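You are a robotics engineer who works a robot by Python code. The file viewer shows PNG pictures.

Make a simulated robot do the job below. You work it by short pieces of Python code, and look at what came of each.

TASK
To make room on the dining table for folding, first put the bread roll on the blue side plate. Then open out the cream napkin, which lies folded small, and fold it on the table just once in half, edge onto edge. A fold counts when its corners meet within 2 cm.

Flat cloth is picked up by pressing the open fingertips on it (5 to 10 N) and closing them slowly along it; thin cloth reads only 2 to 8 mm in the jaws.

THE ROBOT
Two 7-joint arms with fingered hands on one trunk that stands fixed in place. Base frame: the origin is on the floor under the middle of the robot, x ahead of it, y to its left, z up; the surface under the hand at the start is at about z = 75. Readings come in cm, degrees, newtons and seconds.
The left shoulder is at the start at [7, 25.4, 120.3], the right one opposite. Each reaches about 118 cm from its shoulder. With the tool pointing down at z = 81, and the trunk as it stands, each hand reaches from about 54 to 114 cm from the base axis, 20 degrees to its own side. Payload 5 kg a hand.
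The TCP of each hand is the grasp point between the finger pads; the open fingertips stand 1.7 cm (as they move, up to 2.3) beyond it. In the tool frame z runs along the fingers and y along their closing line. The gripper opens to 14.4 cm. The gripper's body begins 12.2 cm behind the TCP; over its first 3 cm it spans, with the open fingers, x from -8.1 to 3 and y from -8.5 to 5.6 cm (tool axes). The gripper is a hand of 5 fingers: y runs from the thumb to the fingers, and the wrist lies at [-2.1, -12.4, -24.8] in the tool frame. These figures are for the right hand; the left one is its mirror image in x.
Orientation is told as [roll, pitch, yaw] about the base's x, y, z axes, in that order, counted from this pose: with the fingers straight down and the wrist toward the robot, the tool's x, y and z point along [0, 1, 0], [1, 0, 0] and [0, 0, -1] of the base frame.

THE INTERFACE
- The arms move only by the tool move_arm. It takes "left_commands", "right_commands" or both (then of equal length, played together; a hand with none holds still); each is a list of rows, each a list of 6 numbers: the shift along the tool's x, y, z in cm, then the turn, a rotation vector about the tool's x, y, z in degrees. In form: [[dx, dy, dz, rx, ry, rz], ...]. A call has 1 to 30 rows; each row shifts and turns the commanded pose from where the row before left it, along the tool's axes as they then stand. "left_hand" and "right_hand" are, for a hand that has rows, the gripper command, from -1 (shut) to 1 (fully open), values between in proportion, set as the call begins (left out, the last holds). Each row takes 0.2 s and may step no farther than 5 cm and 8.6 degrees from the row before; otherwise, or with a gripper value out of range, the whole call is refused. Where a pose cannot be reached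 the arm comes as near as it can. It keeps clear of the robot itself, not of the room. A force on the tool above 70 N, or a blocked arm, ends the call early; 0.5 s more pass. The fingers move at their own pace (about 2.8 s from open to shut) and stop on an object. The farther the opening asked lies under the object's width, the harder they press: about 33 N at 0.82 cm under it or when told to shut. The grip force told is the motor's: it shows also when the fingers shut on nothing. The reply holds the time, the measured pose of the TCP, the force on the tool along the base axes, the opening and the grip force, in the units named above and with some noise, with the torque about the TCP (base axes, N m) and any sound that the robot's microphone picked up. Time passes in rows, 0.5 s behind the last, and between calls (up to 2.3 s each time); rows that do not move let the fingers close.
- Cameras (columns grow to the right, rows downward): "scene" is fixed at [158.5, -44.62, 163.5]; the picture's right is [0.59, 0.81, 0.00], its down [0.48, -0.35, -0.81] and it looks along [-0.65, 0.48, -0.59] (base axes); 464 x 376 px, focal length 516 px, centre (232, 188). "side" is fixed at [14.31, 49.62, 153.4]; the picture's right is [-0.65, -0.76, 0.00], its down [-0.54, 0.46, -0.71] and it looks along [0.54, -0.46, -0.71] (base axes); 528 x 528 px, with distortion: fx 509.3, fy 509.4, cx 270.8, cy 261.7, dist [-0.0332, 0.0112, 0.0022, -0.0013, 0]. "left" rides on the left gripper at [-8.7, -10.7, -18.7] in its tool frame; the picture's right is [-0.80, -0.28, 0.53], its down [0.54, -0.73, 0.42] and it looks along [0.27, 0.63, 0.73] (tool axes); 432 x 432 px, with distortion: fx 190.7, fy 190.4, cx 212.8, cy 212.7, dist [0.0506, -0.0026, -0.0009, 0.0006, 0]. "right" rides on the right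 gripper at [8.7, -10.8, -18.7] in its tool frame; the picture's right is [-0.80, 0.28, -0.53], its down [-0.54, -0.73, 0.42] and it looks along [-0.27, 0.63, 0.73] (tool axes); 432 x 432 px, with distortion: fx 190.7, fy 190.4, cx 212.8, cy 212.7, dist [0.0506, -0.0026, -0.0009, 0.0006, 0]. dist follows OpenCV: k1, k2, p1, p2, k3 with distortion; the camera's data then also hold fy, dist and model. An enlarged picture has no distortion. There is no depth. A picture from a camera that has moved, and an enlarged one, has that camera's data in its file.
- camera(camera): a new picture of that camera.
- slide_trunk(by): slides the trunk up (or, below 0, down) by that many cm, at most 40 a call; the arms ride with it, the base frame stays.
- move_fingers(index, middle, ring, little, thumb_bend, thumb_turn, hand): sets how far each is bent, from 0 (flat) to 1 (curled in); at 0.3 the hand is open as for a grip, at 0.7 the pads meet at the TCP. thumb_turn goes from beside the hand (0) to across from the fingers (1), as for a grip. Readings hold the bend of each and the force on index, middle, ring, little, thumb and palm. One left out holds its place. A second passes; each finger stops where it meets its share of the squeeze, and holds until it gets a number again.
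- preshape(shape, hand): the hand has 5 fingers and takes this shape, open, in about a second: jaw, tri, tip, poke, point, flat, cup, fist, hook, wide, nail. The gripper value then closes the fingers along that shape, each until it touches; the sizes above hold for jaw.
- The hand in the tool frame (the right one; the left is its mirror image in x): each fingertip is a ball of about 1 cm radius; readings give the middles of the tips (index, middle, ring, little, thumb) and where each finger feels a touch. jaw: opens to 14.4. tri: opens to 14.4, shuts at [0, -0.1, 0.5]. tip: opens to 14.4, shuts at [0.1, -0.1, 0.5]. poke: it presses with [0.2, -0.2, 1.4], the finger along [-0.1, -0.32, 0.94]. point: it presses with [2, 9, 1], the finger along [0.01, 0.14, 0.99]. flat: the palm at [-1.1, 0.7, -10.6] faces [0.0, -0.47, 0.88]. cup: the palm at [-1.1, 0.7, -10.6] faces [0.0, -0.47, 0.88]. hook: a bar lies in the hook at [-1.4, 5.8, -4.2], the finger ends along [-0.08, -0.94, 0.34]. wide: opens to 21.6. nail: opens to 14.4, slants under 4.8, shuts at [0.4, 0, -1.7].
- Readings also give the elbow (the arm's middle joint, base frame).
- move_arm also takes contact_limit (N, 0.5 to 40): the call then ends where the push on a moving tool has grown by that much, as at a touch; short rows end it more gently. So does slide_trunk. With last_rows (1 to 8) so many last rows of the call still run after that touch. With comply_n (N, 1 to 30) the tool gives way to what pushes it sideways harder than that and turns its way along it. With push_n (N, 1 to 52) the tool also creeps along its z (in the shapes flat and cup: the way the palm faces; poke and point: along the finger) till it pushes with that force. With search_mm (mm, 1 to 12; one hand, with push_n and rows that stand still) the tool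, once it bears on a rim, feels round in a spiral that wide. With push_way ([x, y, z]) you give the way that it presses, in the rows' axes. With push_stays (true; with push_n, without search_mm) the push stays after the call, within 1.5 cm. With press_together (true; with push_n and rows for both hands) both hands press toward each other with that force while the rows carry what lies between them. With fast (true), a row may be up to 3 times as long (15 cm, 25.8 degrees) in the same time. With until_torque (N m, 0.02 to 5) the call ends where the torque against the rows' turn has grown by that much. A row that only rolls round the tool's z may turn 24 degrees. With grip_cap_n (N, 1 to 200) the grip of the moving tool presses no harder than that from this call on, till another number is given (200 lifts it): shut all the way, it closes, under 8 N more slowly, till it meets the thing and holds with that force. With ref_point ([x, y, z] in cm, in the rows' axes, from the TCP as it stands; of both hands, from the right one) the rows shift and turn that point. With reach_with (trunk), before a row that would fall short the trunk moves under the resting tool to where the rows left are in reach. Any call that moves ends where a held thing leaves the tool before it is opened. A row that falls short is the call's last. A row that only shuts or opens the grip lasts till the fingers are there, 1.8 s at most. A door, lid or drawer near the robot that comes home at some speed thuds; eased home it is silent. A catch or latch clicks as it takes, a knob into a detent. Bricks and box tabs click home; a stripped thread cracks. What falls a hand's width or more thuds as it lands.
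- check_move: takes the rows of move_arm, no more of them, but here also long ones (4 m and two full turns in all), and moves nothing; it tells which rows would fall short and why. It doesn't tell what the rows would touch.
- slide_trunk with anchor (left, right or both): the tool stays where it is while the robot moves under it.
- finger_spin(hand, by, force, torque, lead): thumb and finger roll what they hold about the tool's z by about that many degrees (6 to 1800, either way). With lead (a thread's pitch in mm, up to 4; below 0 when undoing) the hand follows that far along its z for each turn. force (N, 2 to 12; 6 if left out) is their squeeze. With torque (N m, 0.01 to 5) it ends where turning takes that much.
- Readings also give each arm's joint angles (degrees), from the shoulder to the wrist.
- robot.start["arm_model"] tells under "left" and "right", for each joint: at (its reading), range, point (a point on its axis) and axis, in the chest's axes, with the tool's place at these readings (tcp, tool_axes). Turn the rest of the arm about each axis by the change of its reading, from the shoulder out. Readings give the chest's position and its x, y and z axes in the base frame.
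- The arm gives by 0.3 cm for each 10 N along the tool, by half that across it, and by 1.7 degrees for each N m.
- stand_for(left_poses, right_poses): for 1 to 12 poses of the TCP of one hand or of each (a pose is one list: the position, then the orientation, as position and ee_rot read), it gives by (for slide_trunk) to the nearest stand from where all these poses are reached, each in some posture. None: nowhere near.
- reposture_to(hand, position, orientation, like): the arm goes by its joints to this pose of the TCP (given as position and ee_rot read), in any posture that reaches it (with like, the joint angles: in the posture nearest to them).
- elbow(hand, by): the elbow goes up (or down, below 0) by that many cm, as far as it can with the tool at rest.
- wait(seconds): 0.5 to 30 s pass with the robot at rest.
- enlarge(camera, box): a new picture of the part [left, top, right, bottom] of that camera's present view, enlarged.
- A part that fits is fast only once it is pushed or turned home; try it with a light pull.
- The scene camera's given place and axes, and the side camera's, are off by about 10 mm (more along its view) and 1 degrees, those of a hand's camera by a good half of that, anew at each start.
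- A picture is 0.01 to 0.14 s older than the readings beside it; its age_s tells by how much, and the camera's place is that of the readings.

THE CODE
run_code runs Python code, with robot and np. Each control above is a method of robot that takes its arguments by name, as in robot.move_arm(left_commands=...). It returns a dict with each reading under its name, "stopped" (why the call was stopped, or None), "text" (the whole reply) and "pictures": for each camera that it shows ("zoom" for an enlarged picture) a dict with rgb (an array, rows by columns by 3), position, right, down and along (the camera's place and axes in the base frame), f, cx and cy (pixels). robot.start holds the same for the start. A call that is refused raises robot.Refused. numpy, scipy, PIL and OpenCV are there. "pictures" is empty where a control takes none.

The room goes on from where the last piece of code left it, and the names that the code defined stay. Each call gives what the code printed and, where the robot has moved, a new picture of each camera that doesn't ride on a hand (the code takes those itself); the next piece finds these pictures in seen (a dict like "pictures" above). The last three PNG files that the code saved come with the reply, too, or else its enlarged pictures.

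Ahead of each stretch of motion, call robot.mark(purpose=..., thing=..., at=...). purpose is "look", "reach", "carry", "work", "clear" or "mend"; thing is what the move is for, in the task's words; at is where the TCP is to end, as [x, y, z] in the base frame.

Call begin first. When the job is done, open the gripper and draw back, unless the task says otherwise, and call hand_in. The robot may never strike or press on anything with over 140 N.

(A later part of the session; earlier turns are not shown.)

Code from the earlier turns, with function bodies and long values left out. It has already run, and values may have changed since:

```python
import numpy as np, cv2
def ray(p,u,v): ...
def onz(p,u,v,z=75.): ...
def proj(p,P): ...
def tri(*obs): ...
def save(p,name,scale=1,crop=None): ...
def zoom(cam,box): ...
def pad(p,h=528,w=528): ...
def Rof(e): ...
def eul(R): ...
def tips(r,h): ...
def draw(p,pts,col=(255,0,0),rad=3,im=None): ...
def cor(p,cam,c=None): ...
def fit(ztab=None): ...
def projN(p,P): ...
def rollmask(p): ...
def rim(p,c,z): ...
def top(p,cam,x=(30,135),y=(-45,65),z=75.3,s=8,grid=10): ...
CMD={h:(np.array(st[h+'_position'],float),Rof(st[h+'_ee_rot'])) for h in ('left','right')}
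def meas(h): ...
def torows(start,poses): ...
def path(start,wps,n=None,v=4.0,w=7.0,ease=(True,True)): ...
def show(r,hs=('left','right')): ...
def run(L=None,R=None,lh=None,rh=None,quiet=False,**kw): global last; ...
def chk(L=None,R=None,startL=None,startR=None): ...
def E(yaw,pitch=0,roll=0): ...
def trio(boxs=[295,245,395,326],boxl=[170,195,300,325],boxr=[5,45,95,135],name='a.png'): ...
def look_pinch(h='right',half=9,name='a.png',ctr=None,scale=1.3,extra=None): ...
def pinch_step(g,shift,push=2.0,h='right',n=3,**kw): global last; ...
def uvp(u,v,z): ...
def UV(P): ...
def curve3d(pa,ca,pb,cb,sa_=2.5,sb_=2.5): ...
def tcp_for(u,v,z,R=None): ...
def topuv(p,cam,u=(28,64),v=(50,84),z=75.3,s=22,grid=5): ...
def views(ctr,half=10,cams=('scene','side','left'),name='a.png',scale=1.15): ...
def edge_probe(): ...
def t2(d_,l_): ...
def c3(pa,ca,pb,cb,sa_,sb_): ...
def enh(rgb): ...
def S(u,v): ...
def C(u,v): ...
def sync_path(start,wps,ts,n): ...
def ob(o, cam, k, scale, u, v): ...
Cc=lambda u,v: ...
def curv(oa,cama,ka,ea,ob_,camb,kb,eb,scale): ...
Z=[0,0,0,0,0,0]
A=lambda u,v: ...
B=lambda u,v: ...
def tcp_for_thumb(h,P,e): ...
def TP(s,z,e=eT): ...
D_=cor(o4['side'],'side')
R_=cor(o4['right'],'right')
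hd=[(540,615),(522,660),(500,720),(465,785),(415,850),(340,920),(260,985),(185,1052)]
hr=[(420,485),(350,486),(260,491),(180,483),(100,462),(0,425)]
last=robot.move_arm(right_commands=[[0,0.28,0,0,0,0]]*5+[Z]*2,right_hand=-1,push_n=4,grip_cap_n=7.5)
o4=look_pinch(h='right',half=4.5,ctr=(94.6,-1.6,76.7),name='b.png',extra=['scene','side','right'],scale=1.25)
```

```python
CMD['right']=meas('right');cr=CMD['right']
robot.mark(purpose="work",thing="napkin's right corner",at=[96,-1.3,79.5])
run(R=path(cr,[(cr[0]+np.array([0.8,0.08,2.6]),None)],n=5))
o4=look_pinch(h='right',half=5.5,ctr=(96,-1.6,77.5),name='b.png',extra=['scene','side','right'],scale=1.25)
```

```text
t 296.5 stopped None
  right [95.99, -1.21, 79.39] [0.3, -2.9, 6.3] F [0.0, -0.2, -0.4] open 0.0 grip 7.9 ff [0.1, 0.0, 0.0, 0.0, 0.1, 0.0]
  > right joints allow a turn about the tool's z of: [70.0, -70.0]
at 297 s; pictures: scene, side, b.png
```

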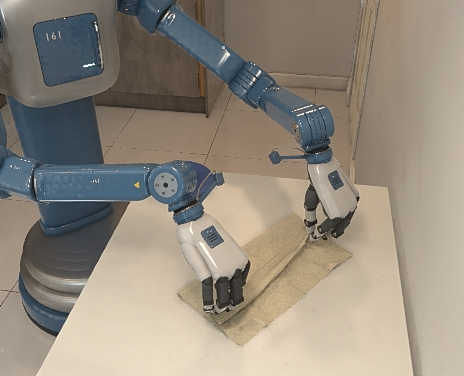

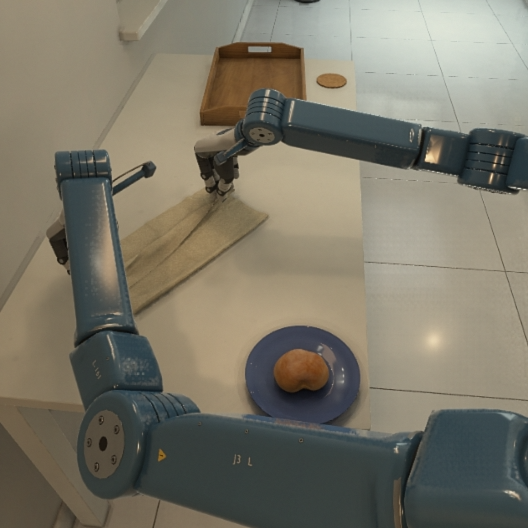

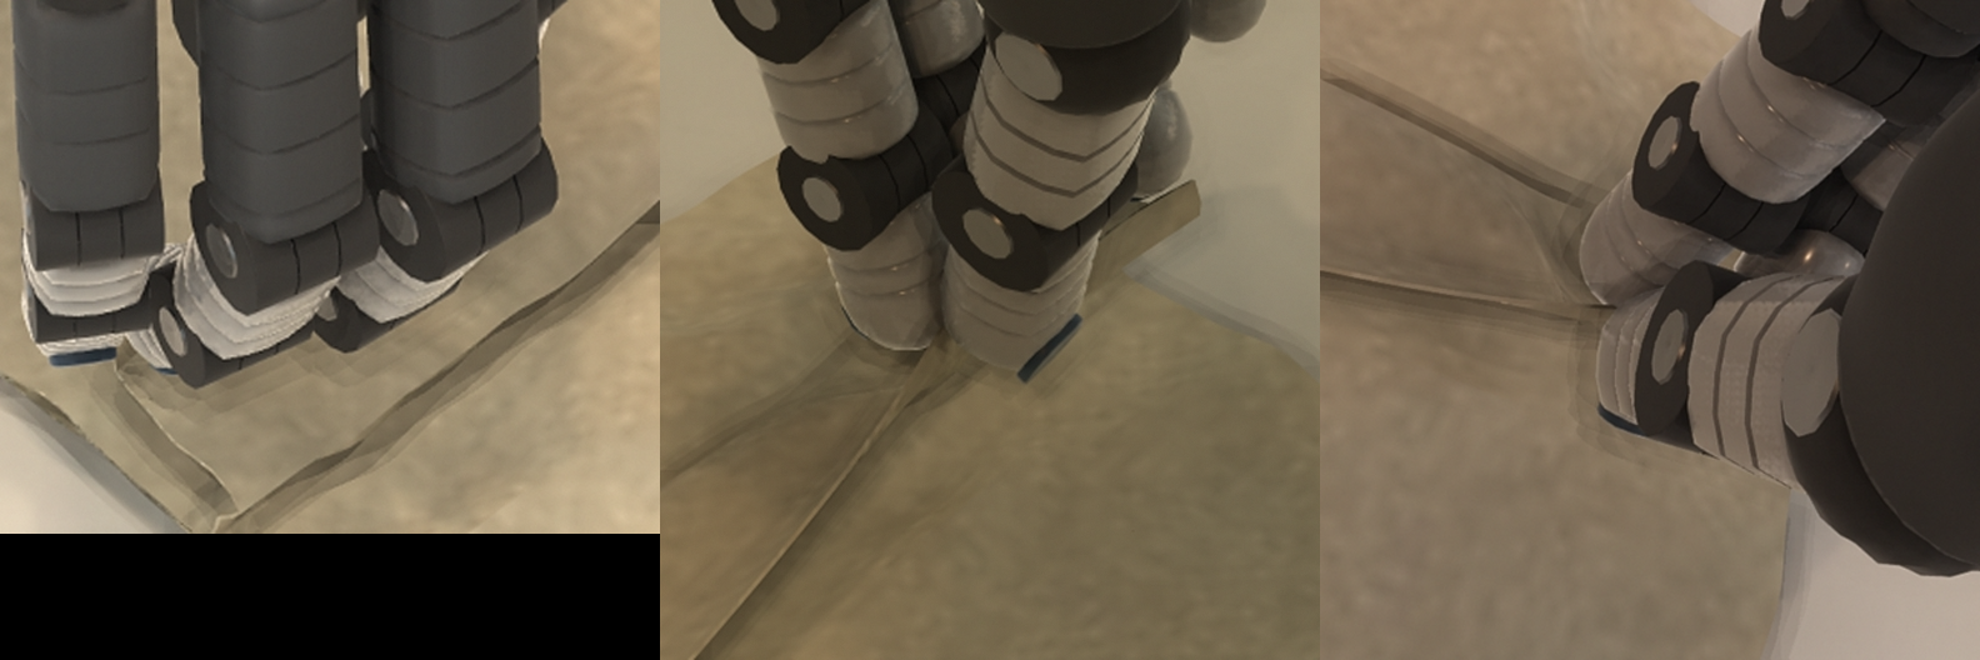

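```python
CMD['right']=meas('right');CMD['left']=meas('left');cl,cr=CMD['left'],CMD['right']
La=[(cl[0]+np.array([0,0,0.1]),cl[1]),(cl[0]+np.array([0,0,0.3]),cl[1])]+path((cl[0]+np.array([0,0,0.3]),cl[1]),[((90,28.8,80.8),[0,9,6]),((88.8,27.5,83.5),[0,0,6])],n=6)
Ra=[cr]*2+path(cr,[((99.3,-0.7,82.6),[0,-3,6])],n=6)
robot.mark(purpose="work",thing="napkin's folded-back strip",at=[99.3,-0.7,82.6])
run(L=La,R=Ra,lh=-0.55)
o3=look_pinch(h='left',half=7,ctr=(88,27,77),name='c.png',extra=['scene','side','left'],scale=1.25)
o=views((92,14,77),half=26,cams=('scene','side'),name='a.png',scale=1.8)
pl=robot.camera(camera='left')['pictures']['left'];pr=robot.camera(camera='right')['pictures']['right']
save(np.hstack([enh(pl['rgb']),enh(pr['rgb'])]),'b.png',2.2)
```

```text
t 298.7 stopped None
  left [88.82, 27.46, 83.48] [-0.1, 0.2, 6.3] F [0.0, 0.7, 0.3] open 3.27 grip 0.0 ff [0.1, 0.0, 0.0, 0.0, 0.0, 0.1]
  right [99.18, -0.83, 82.57] [-0.2, -2.7, 5.9] F [0.1, 0.3, 0.3] open 0.0 grip 7.3 ff [0.0, 0.0, 0.0, 0.0, 0.0, 0.1]
  > left joints allow a turn about the tool's z of: [120.0, -70.0]
  > right joints allow a turn about the tool's z of: [60.0, -60.0]
at 301 s; pictures: scene, side, c.png, a.png, b.png
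```

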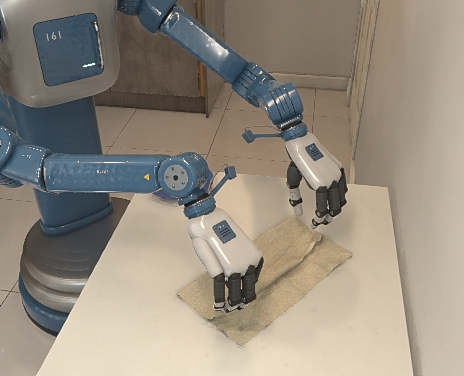

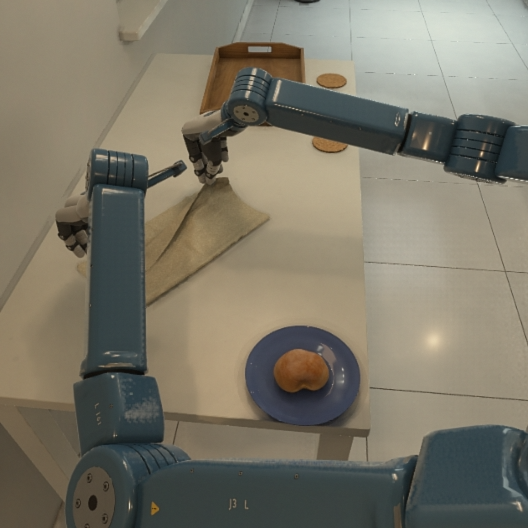

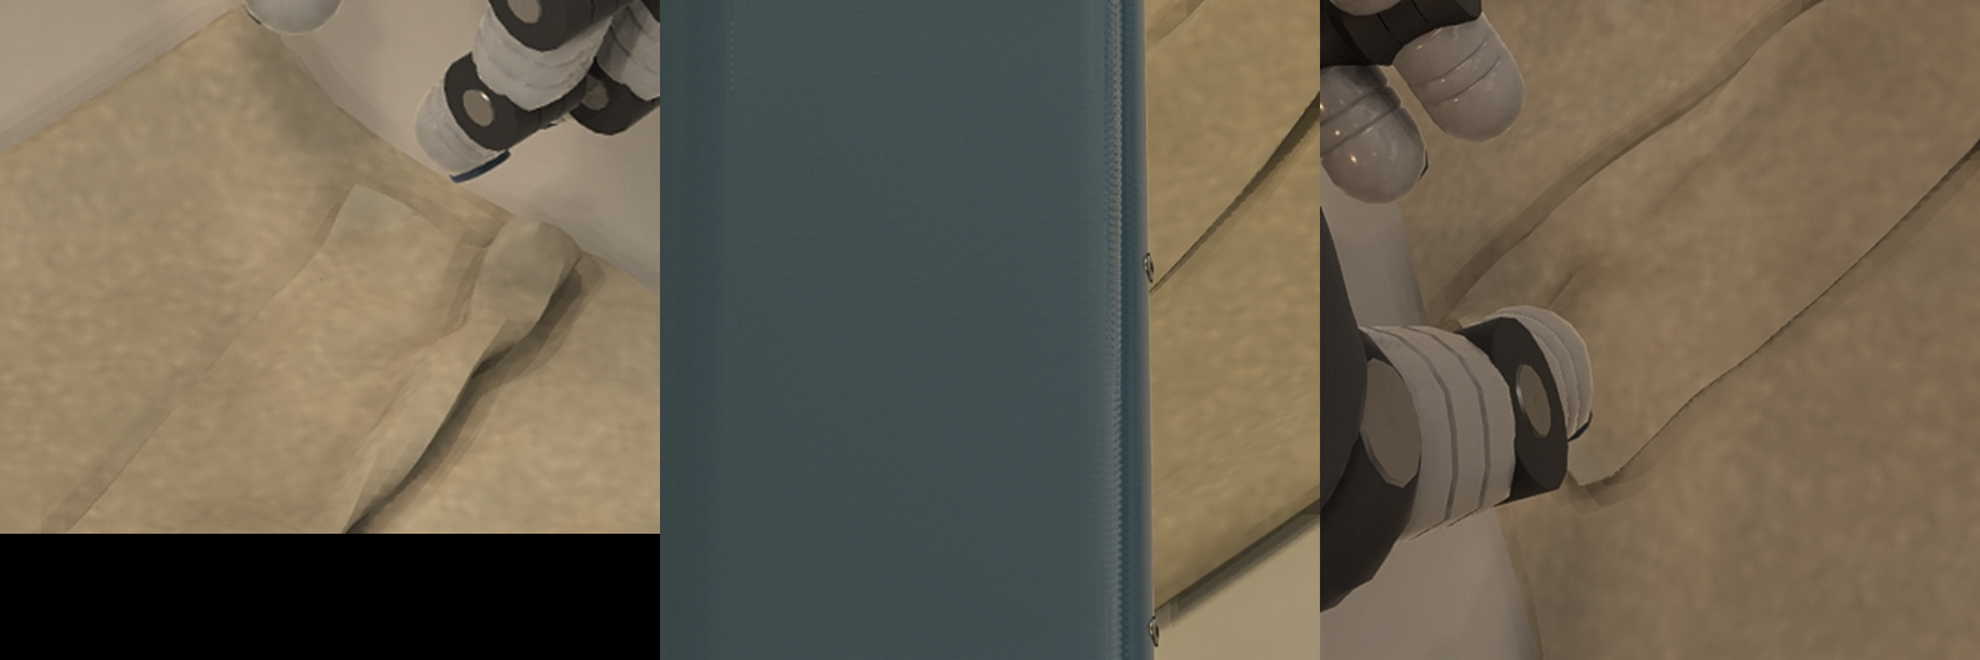

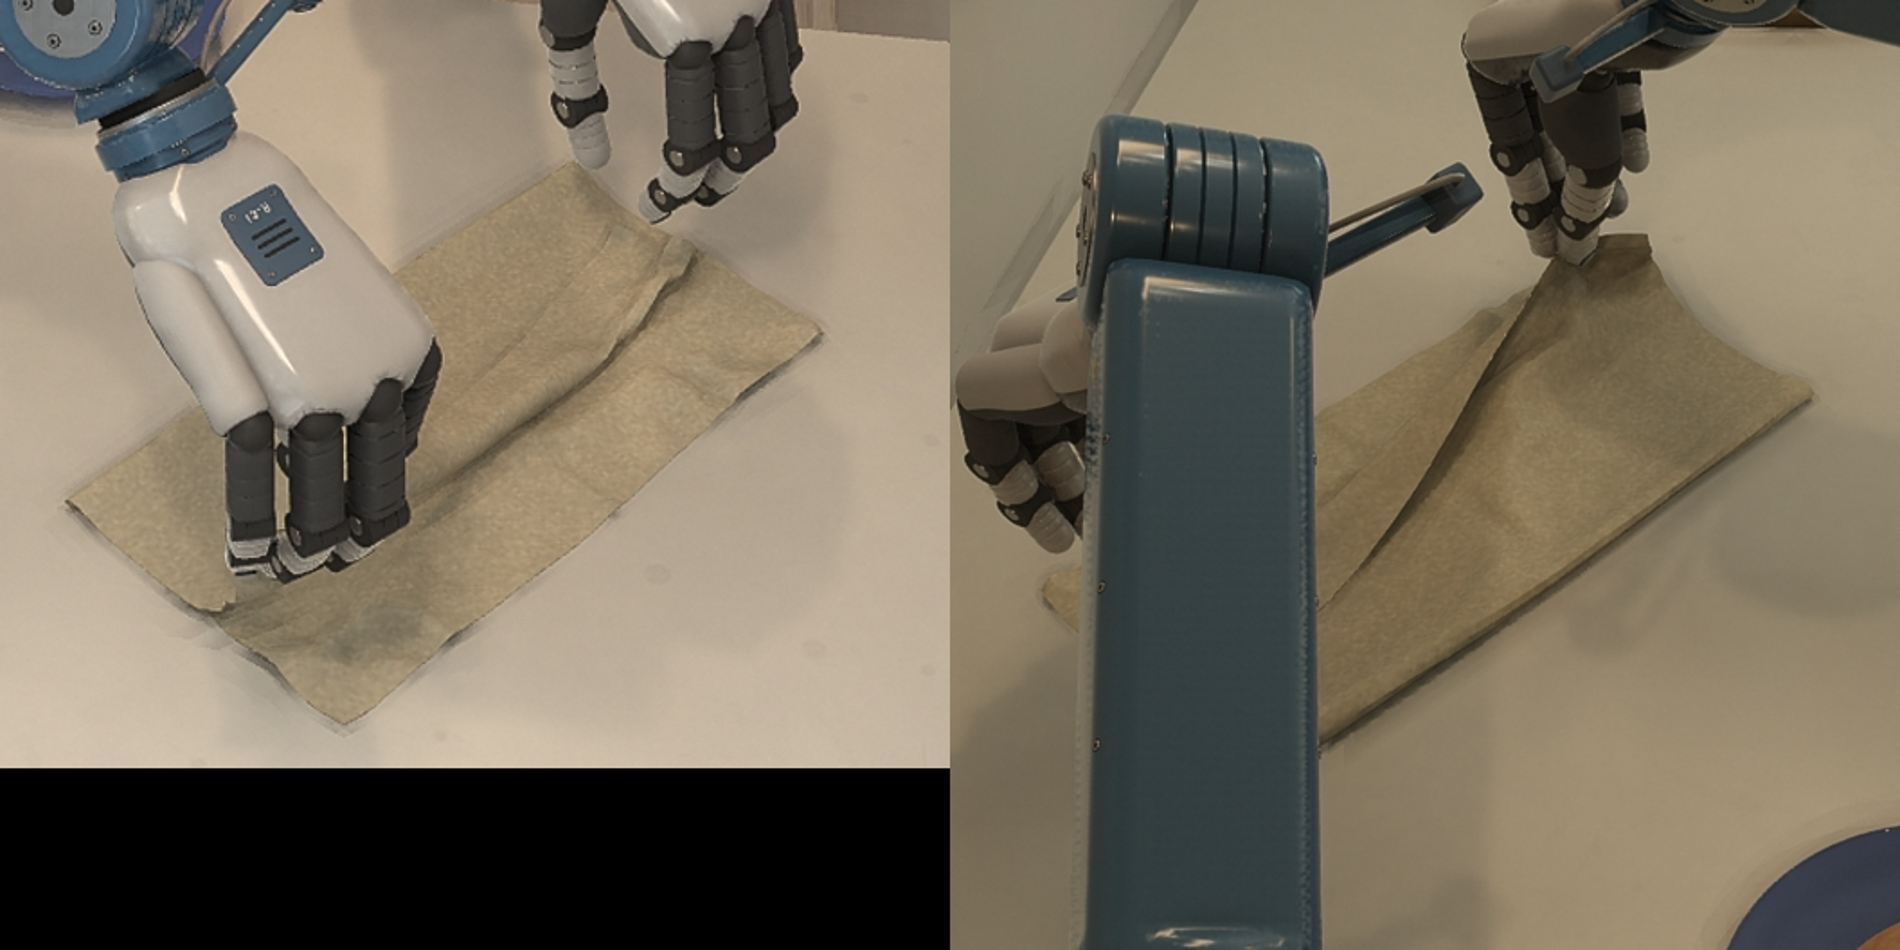

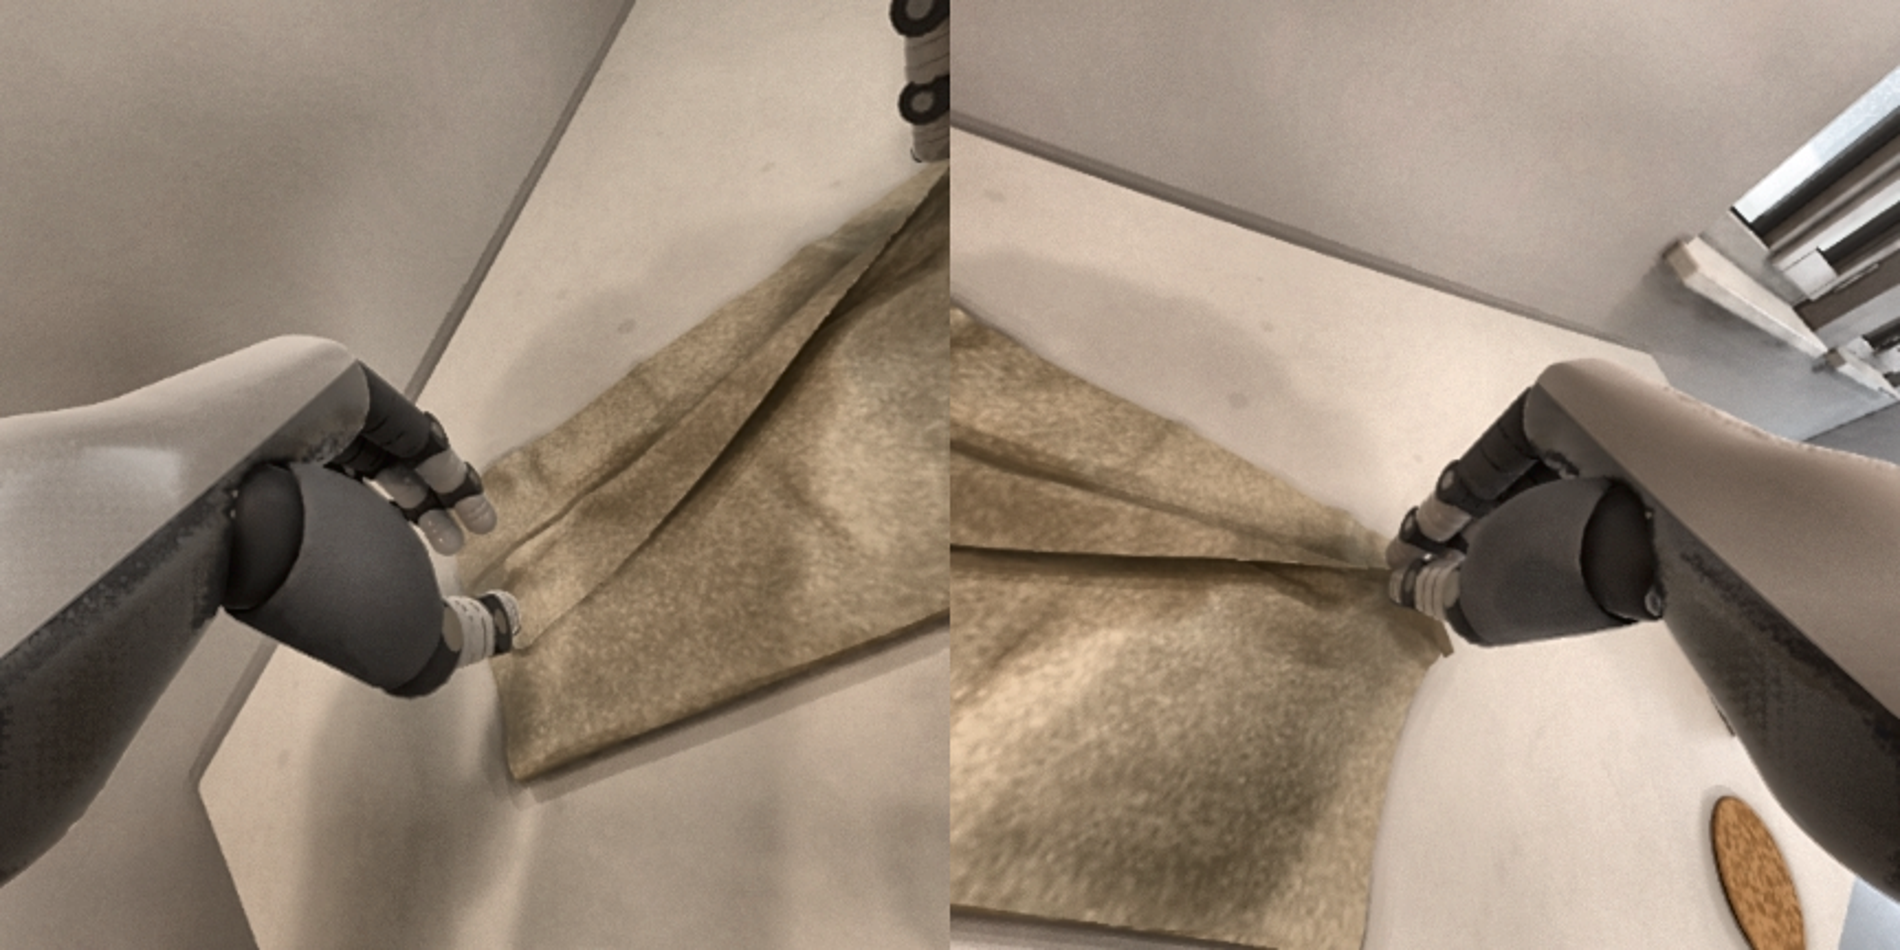

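```python
plc=cor(pl,'left');prc=cor(pr,'right');sdz=cor(o['side'],'side');scz=cor(o['scene'],'scene')
es=[((u-950)/1.8,v/1.8) for u,v in [(1552,262),(1527,305),(1490,368),(1455,425),(1420,482),(1385,535),(1355,572),(1320,607)]]
el=[(u/2.2,v/2.2) for u,v in [(940,180),(885,250),(830,315),(775,385),(720,455),(665,520),(610,577),(560,618),(525,648)]]
print(np.round(c3(plc,el,sdz,es,1,1),2))
print('L3 tip',tri(ob(o3,'scene',0,1.25,355,185),ob(o3,'left',2,1.25,1580,486)))
print(curv(o3,'left',2,[(1620,470),(1680,410),(1750,355),(1820,292),(1900,215),(1975,145)],o3,'scene',0,[(355,185),(335,225),(305,270),(250,330),(190,400),(130,460),(60,525)],1.25))
print('crease',curv(o3,'left',2,[(1450,310),(1500,255),(1580,185),(1650,130),(1720,85),(1810,5)],o3,'scene',0,[(580,258),(545,310),(490,365),(440,425),(400,480),(350,528)],1.25))
sc=zoom('scene',[150,185,370,363])
t1=top(sc,'scene',x=(74,110),y=(-14,38),s=18,grid=2,z=75.7)
t2_=top(pl,'left',x=(74,110),y=(-14,38),s=18,grid=2,z=75.7)
save(np.hstack([t1,t2_]),'a.png',1.05)
```

```text
[[98.25  1.17 81.3   0.04]
 [96.71  4.06 80.53  0.06]
 [95.7   6.71 79.25  0.01]
 [93.77 10.26 78.52  0.  ]
 [91.67 14.14 77.74  0.03]
 [89.99 18.29 76.3   0.02]
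 [87.96 22.51 76.41  0.01]
 [85.35 24.71 79.58  0.67]
 [83.58 25.71 81.99  1.13]]
L3 tip (array([85.82, 29.74, 76.3 ]), [0.06, 0.06])
[[86.02 29.02 75.51  0.01]
 [86.77 27.34 75.48  0.  ]
 [87.36 25.52 75.39  0.  ]
 [88.07 23.65 75.43  0.02]
 [88.89 21.46 75.6   0.  ]
 [89.58 19.49 75.8   0.01]]
crease [[90.52 31.95 76.23  0.01]
 [91.27 30.32 76.32  0.02]
 [92.04 27.82 76.38  0.01]
 [92.69 25.85 76.22  0.01]
 [93.2  24.01 75.81  0.  ]
 [93.98 21.75 76.6   0.52]]
at 303 s; pictures: a.png
```

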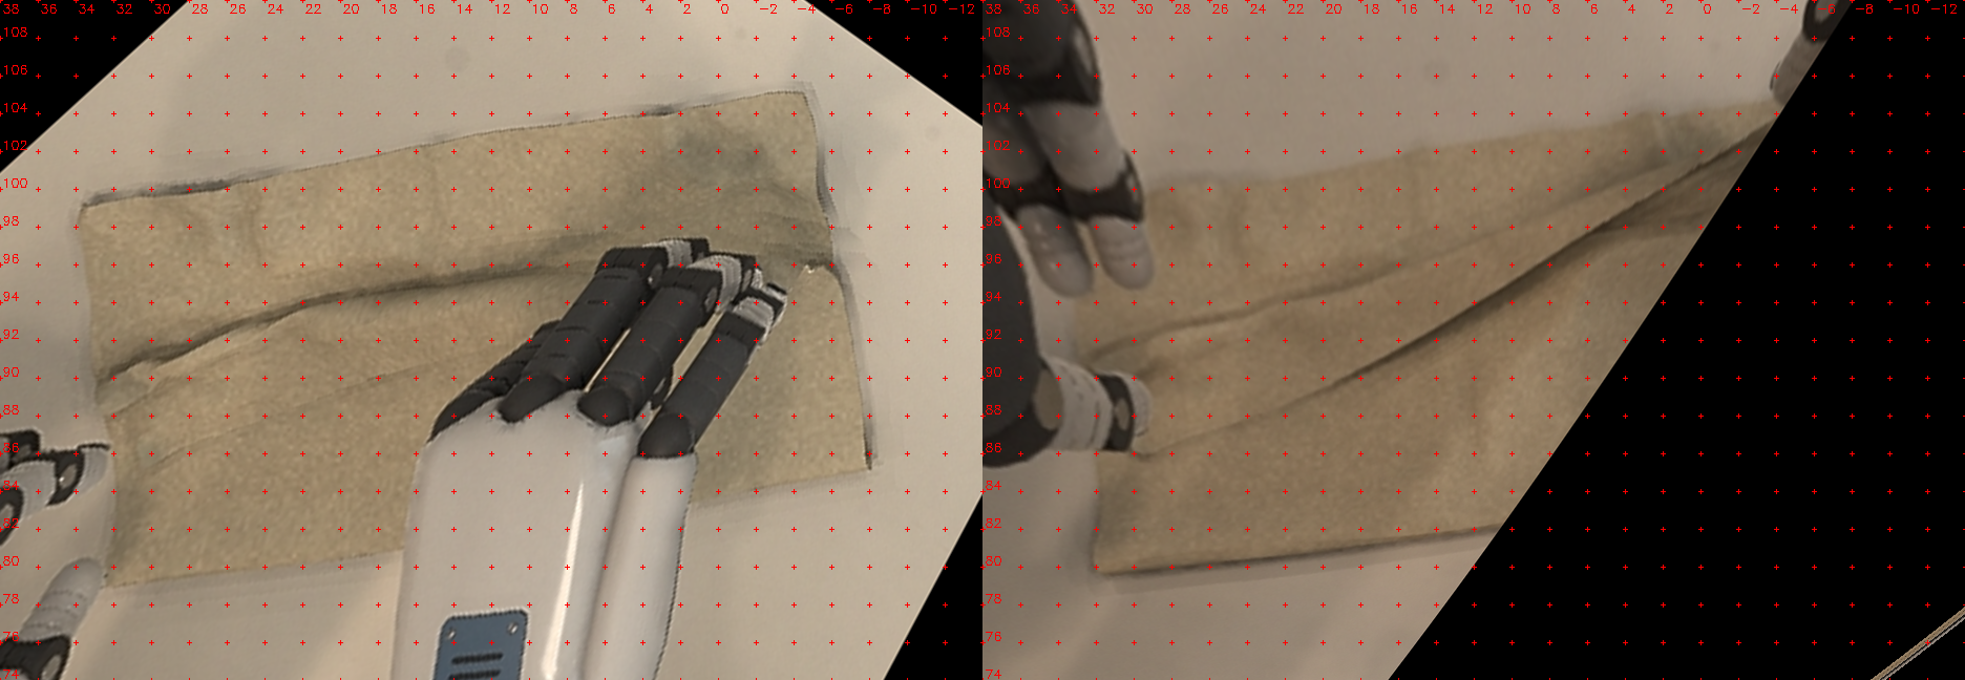

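```python
CMD['right']=meas('right');CMD['left']=meas('left');cl,cr=CMD['left'],CMD['right']
La=path(cl,[((90.3,21.5,83.8),[0,-1,10]),((91.3,17.3,82.8),[0,-1,12])],n=8)
Ra=path(cr,[((96.5,-0.8,86.4),[0,-3,7])],n=8)
res=robot.check_move(left_commands=torows(cl,La),right_commands=torows(cr,Ra))['text'];print(res[:400])
if res.startswith('every row'):
    robot.mark(purpose="reach",thing="napkin's left corner (hem)",at=[91.3,17.3,82.8])
    run(L=La,R=Ra,lh=-0.38)
    o=views((92,18,77),half=13,cams=('scene','side','right'),name='a.png',scale=1.25)
    pl=robot.camera(camera='left')['pictures']['left'];pr=robot.camera(camera='right')['pictures']['right']
    save(np.hstack([enh(pl['rgb']),enh(pr['rgb'])]),'b.png',2.2)
```

```text
every row is in reach
left fingertips at the last pose, as now bent (base frame): [[93.9, 17.1, 82.5], [93.5, 19.4, 82.5], [93.1, 21.7, 82.9], [92.9, 23.9, 84.7], [88.5, 16.7, 82.4]]
right fingertips at the last pose, as now bent (base frame): [[97.0, 0.3, 85.7], [97.2, -2.2, 85.8], [97.3, -4.6, 86.3], [97.8, -6.8, 88.1], [95.8, -0.9, 85.8]]
t 307.8 stopped None
  left [91.21, 17.31, 82.97] [0.1, -0.8, 11.6] F [-0.3, -0.8, 0.0] open 4.39 grip 0.1 ff [0.0, 0.0, 0.1, 0.1, 0.1, 0.1]
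  right [96.56, -0.9, 86.4] [-0.3, -3.1, 6.9] F [-0.7, 0.4, -1.2] open 0.0 grip 7.5 ff [0.0, 0.0, 0.0, 0.0, 0.0, 0.1]
  > left joints allow a turn about the tool's z of: [110.0, -20.0]
  > right joints allow a turn about the tool's z of: [80.0, -70.0]
at 309 s; pictures: scene, side, a.png, b.png
```

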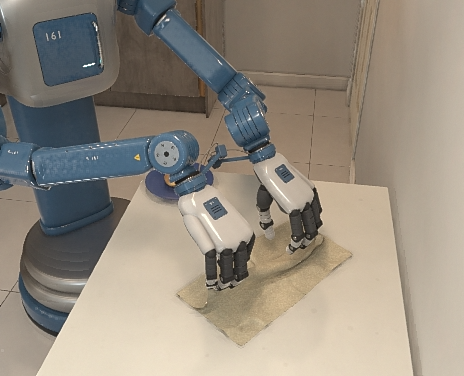

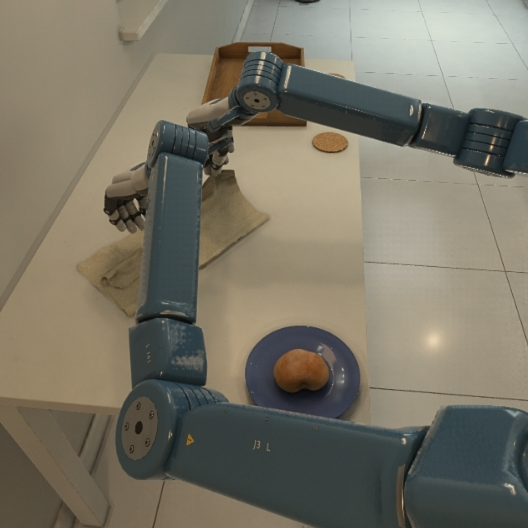

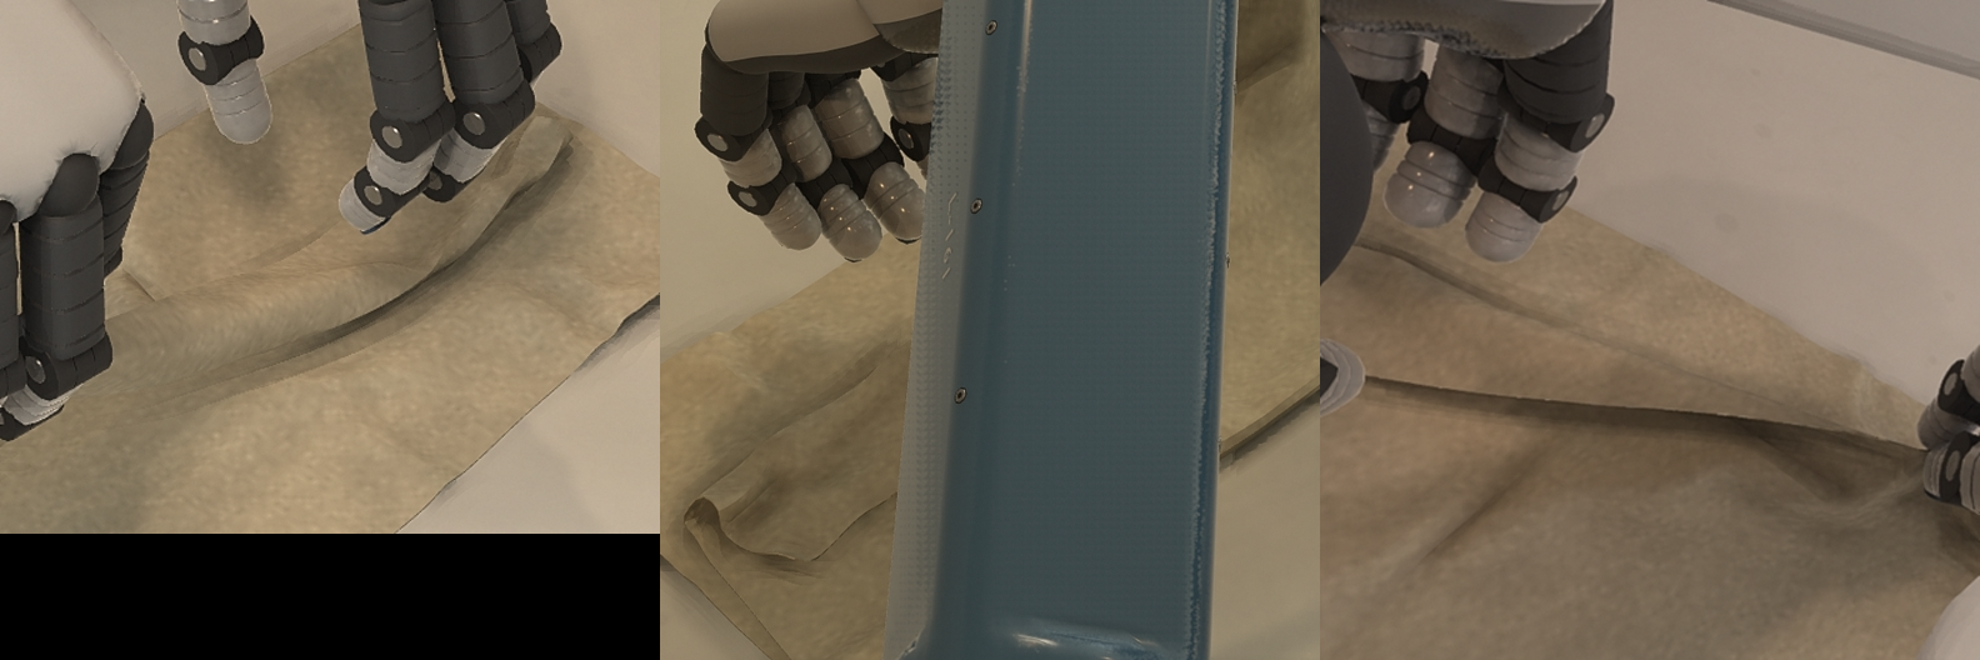

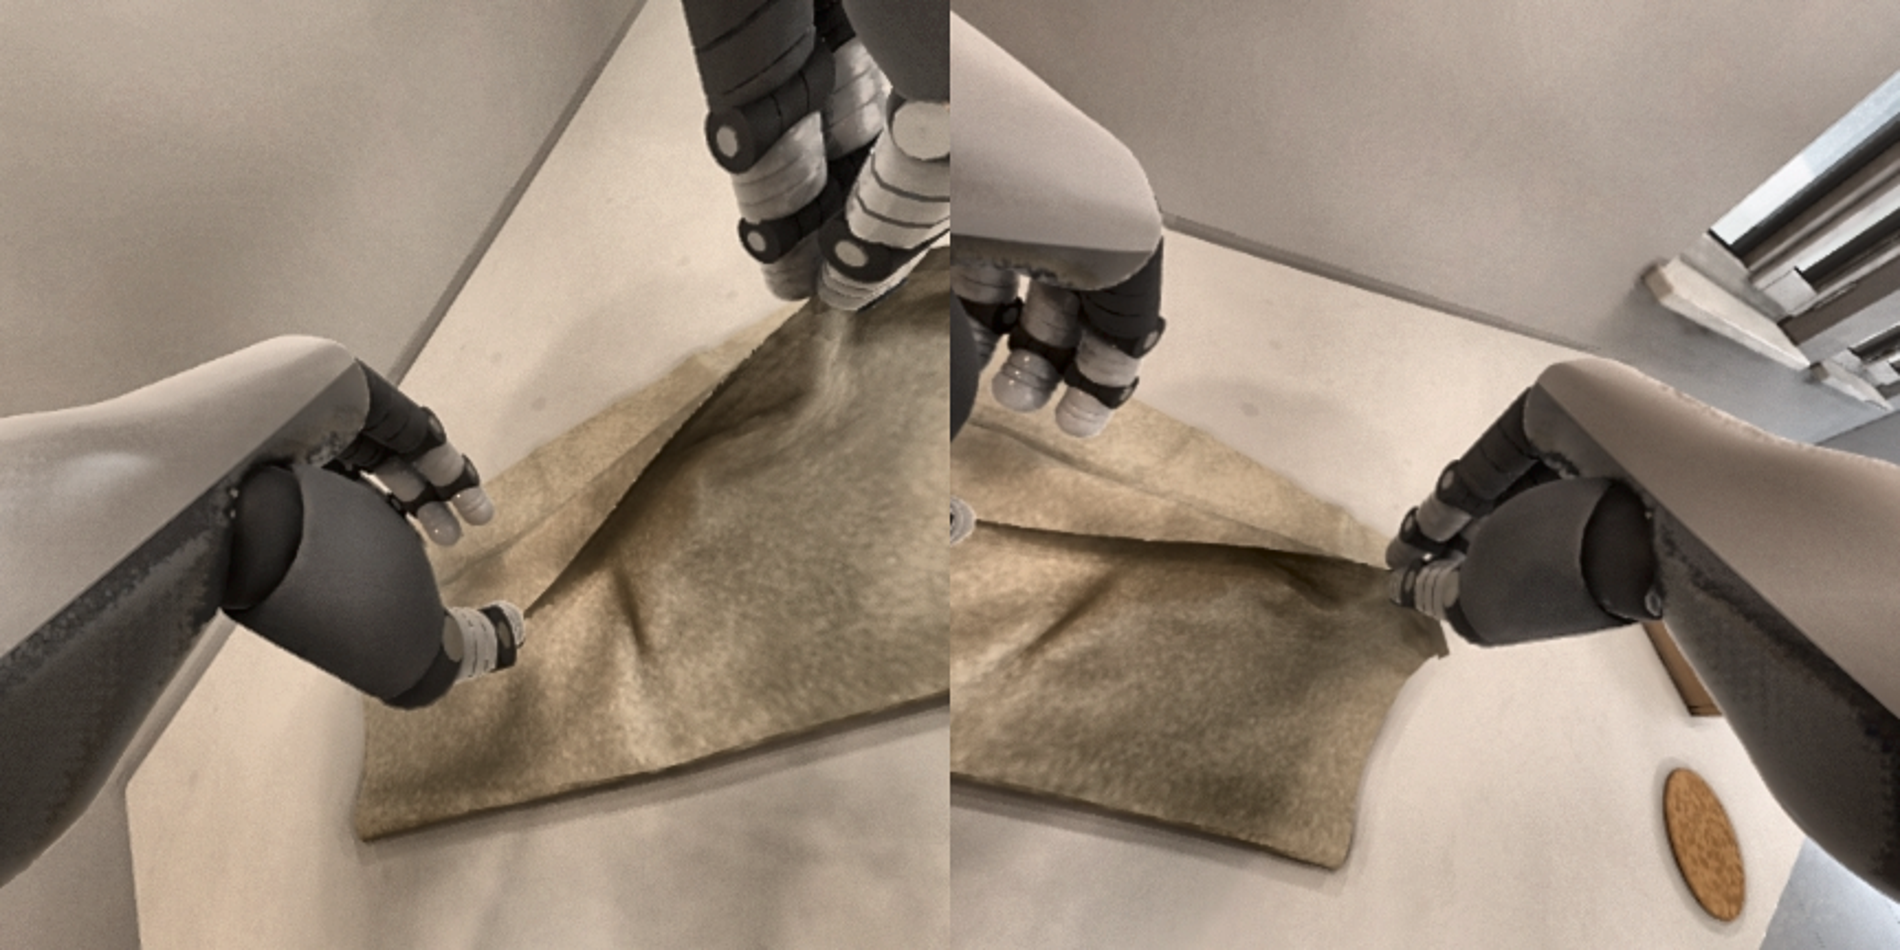

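```python
print(pl['position'],pr['position'])
oc=look_pinch(h='left',half=7,ctr=(83,6.5,103),name='c.png',extra=['scene','side'],scale=1.5)
o=views((91,18,77),half=9,cams=('scene','left','right'),name='a.png',scale=1.25)
save(np.hstack([enh(cv2.resize(o['scene']['rgb'],(928,752),interpolation=cv2.INTER_CUBIC))[:752],enh(cv2.resize(o['left']['rgb'],(864,864),interpolation=cv2.INTER_CUBIC))[:752]]),'b.png',1)
```

```text
[ 82.33   6.45 101.36] [ 83.6    6.57 104.5 ]
at 312 s; pictures: c.png, a.png, b.png
```

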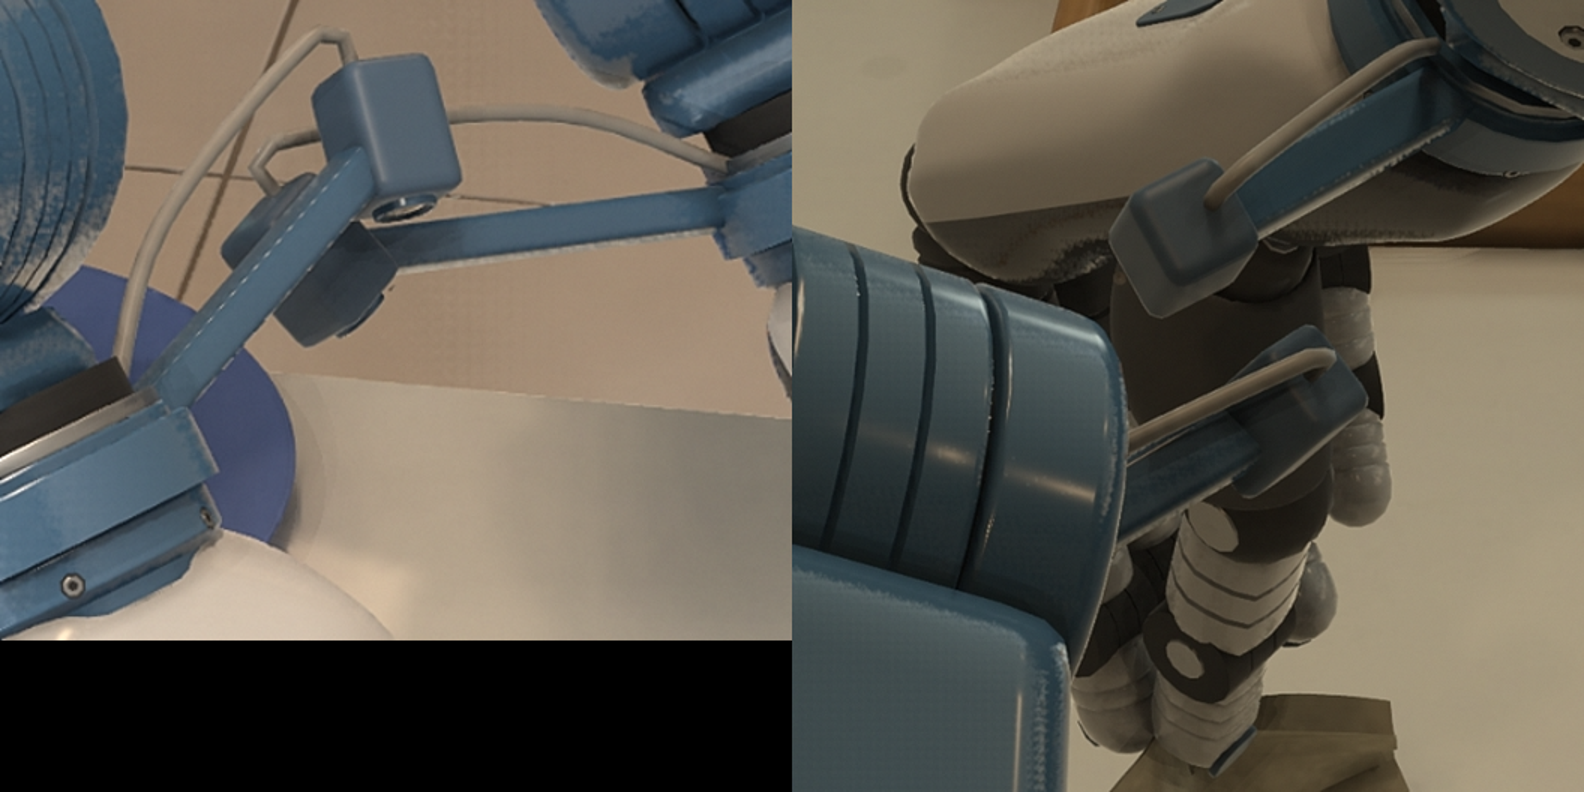

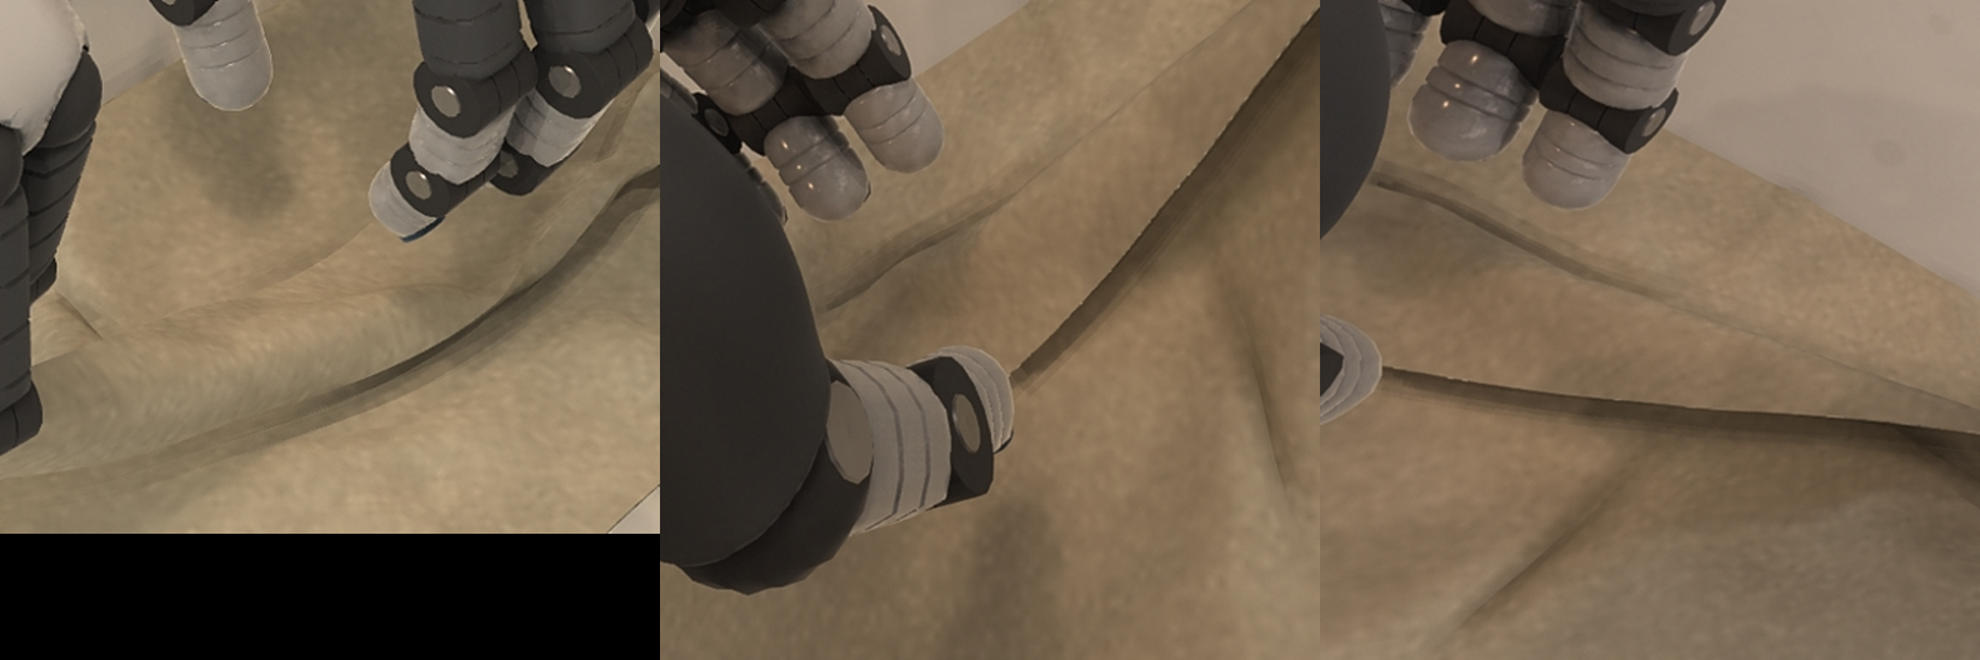

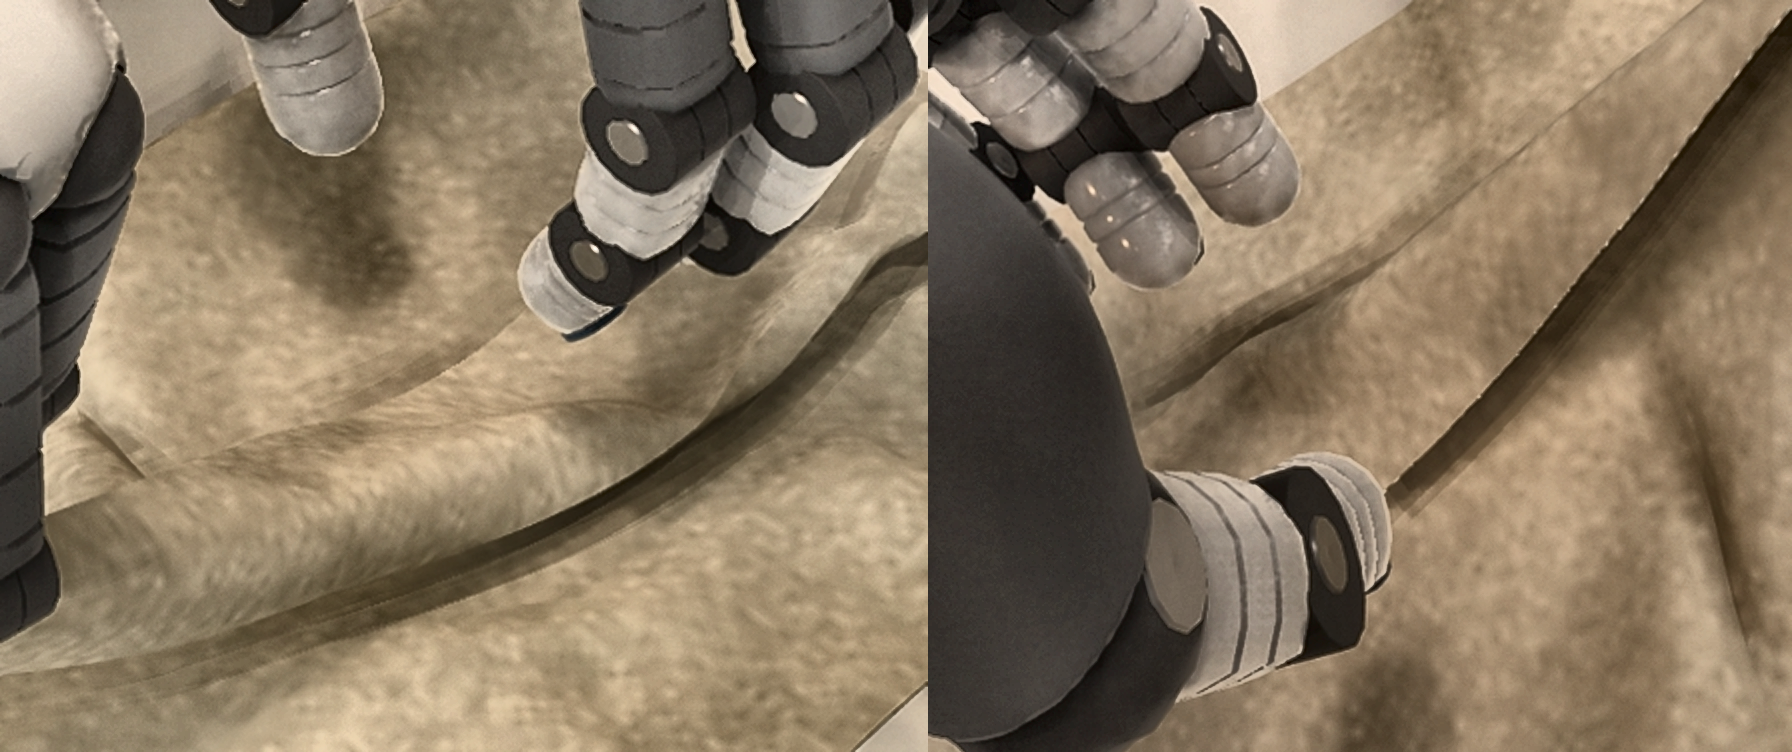

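```python
S_=cor(o['scene'],'scene');L_=cor(o['left'],'left')
es=[(520,315),(480,345),(440,372),(380,402),(330,420),(240,445),(140,480),(50,515),(-100,570)]
el=[(u-928,v) for u,v in [(1390,485),(1420,455),(1450,425),(1520,350),(1605,245),(1690,135),(1790,10)]]
print(np.round(c3(L_,el,S_,es,2,2),2))
cs=[(925,240),(870,270),(820,330),(770,385),(700,430),(620,480),(520,535),(400,570),(300,605),(150,645),(0,675)]
cl_=[(u-928,v) for u,v in [(1150,405),(1250,340),(1370,270),(1470,190),(1600,85),(1700,0)]]
print(np.round(c3(L_,cl_,S_,cs,2,2),2))
print('ruck',[np.round(onz(L_,(u-928)/2,v/2,76),1) for u,v in [(1650,330),(1700,470),(1745,630)]])
print(np.round(tips(last,'left'),2))
```

```text
[[90.12 17.81 76.34  0.02]
 [90.43 16.9  76.74  0.  ]
 [90.73 16.   77.14  0.02]
 [91.38 13.92 78.23  0.03]
 [92.19 11.48 79.73  0.01]
 [93.    9.33 81.04  0.01]
 [93.81  7.11 82.31  0.01]]
[[93.61 24.01 75.85  0.02]
 [94.23 20.79 76.2   0.04]
 [94.72 17.34 76.68  0.03]
 [95.17 14.25 77.71  0.05]
 [95.66 10.84 79.07  0.  ]
 [96.01  8.5  80.06  0.01]]
ruck [array([91.8, 11.9, 76. ]), array([89. , 11.8, 76. ]), array([86.3, 11.8, 76. ])]
[[94.53 17.25 82.51]
 [93.96 19.47 82.48]
 [93.63 21.82 82.92]
 [93.5  23.97 84.68]
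 [88.   16.67 82.55]]
at 312 s; pictures: none, as the robot has not moved
```

```python
CMD['left']=meas('left');cl=CMD['left']
def TL(P,e): return (tcp_for_thumb('left',P,e),e)
w=[TL((88.8,16.3,79.8),[0,-1,8]),TL((89.5,14.4,77.1),[0,-1,5]),TL((91.9,14.6,77.0),[0,-1,5]),TL((92.6,17.8,77.0),[0,-1,8])]
La=path(cl,w,n=14)
res=robot.check_move(left_commands=torows(cl,La))['text'];print(res[:400])
if res.startswith('every row'):
    robot.mark(purpose="reach",thing="napkin's left corner (hem)",at=[round(float(v),1) for v in La[-1][0]])
    run(L=La,R=[CMD['right']]*len(La))
    print(np.round(tips(last,'left'),2))
    o=views((92,19,77.5),half=9,cams=('scene','left','right'),name='a.png',scale=1.25)
```

```text
every row is in reach
left fingertips at the last pose, as now bent (base frame): [[99.2, 17.9, 77.0], [98.9, 20.3, 77.0], [98.6, 22.6, 77.4], [98.6, 24.8, 79.2], [92.7, 17.8, 76.9]]
t 318.0 stopped None
  left [96.01, 18.15, 77.43] [-0.1, -1.4, 8.2] F [-0.1, 0.1, 0.1] open 4.39 grip 0.1 ff [0.1, 0.0, 0.1, 0.1, 0.1, 0.0]
  right [96.55, -0.89, 86.41] [-0.1, -2.9, 6.8] F [-0.4, -0.1, -0.3] open 0.0 grip 7.8 ff [0.0, 0.0, 0.1, 0.1, 0.1, 0.0]
  > left joints allow a turn about the tool's z of: [80.0, -60.0]
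  > right joints allow a turn about the tool's z of: [80.0, -70.0]
[[99.32 17.89 77.01]
 [98.89 20.14 76.96]
 [98.7  22.51 77.4 ]
 [98.68 24.67 79.16]
 [92.77 17.7  76.98]]
at 318 s; pictures: scene, side, a.png
```

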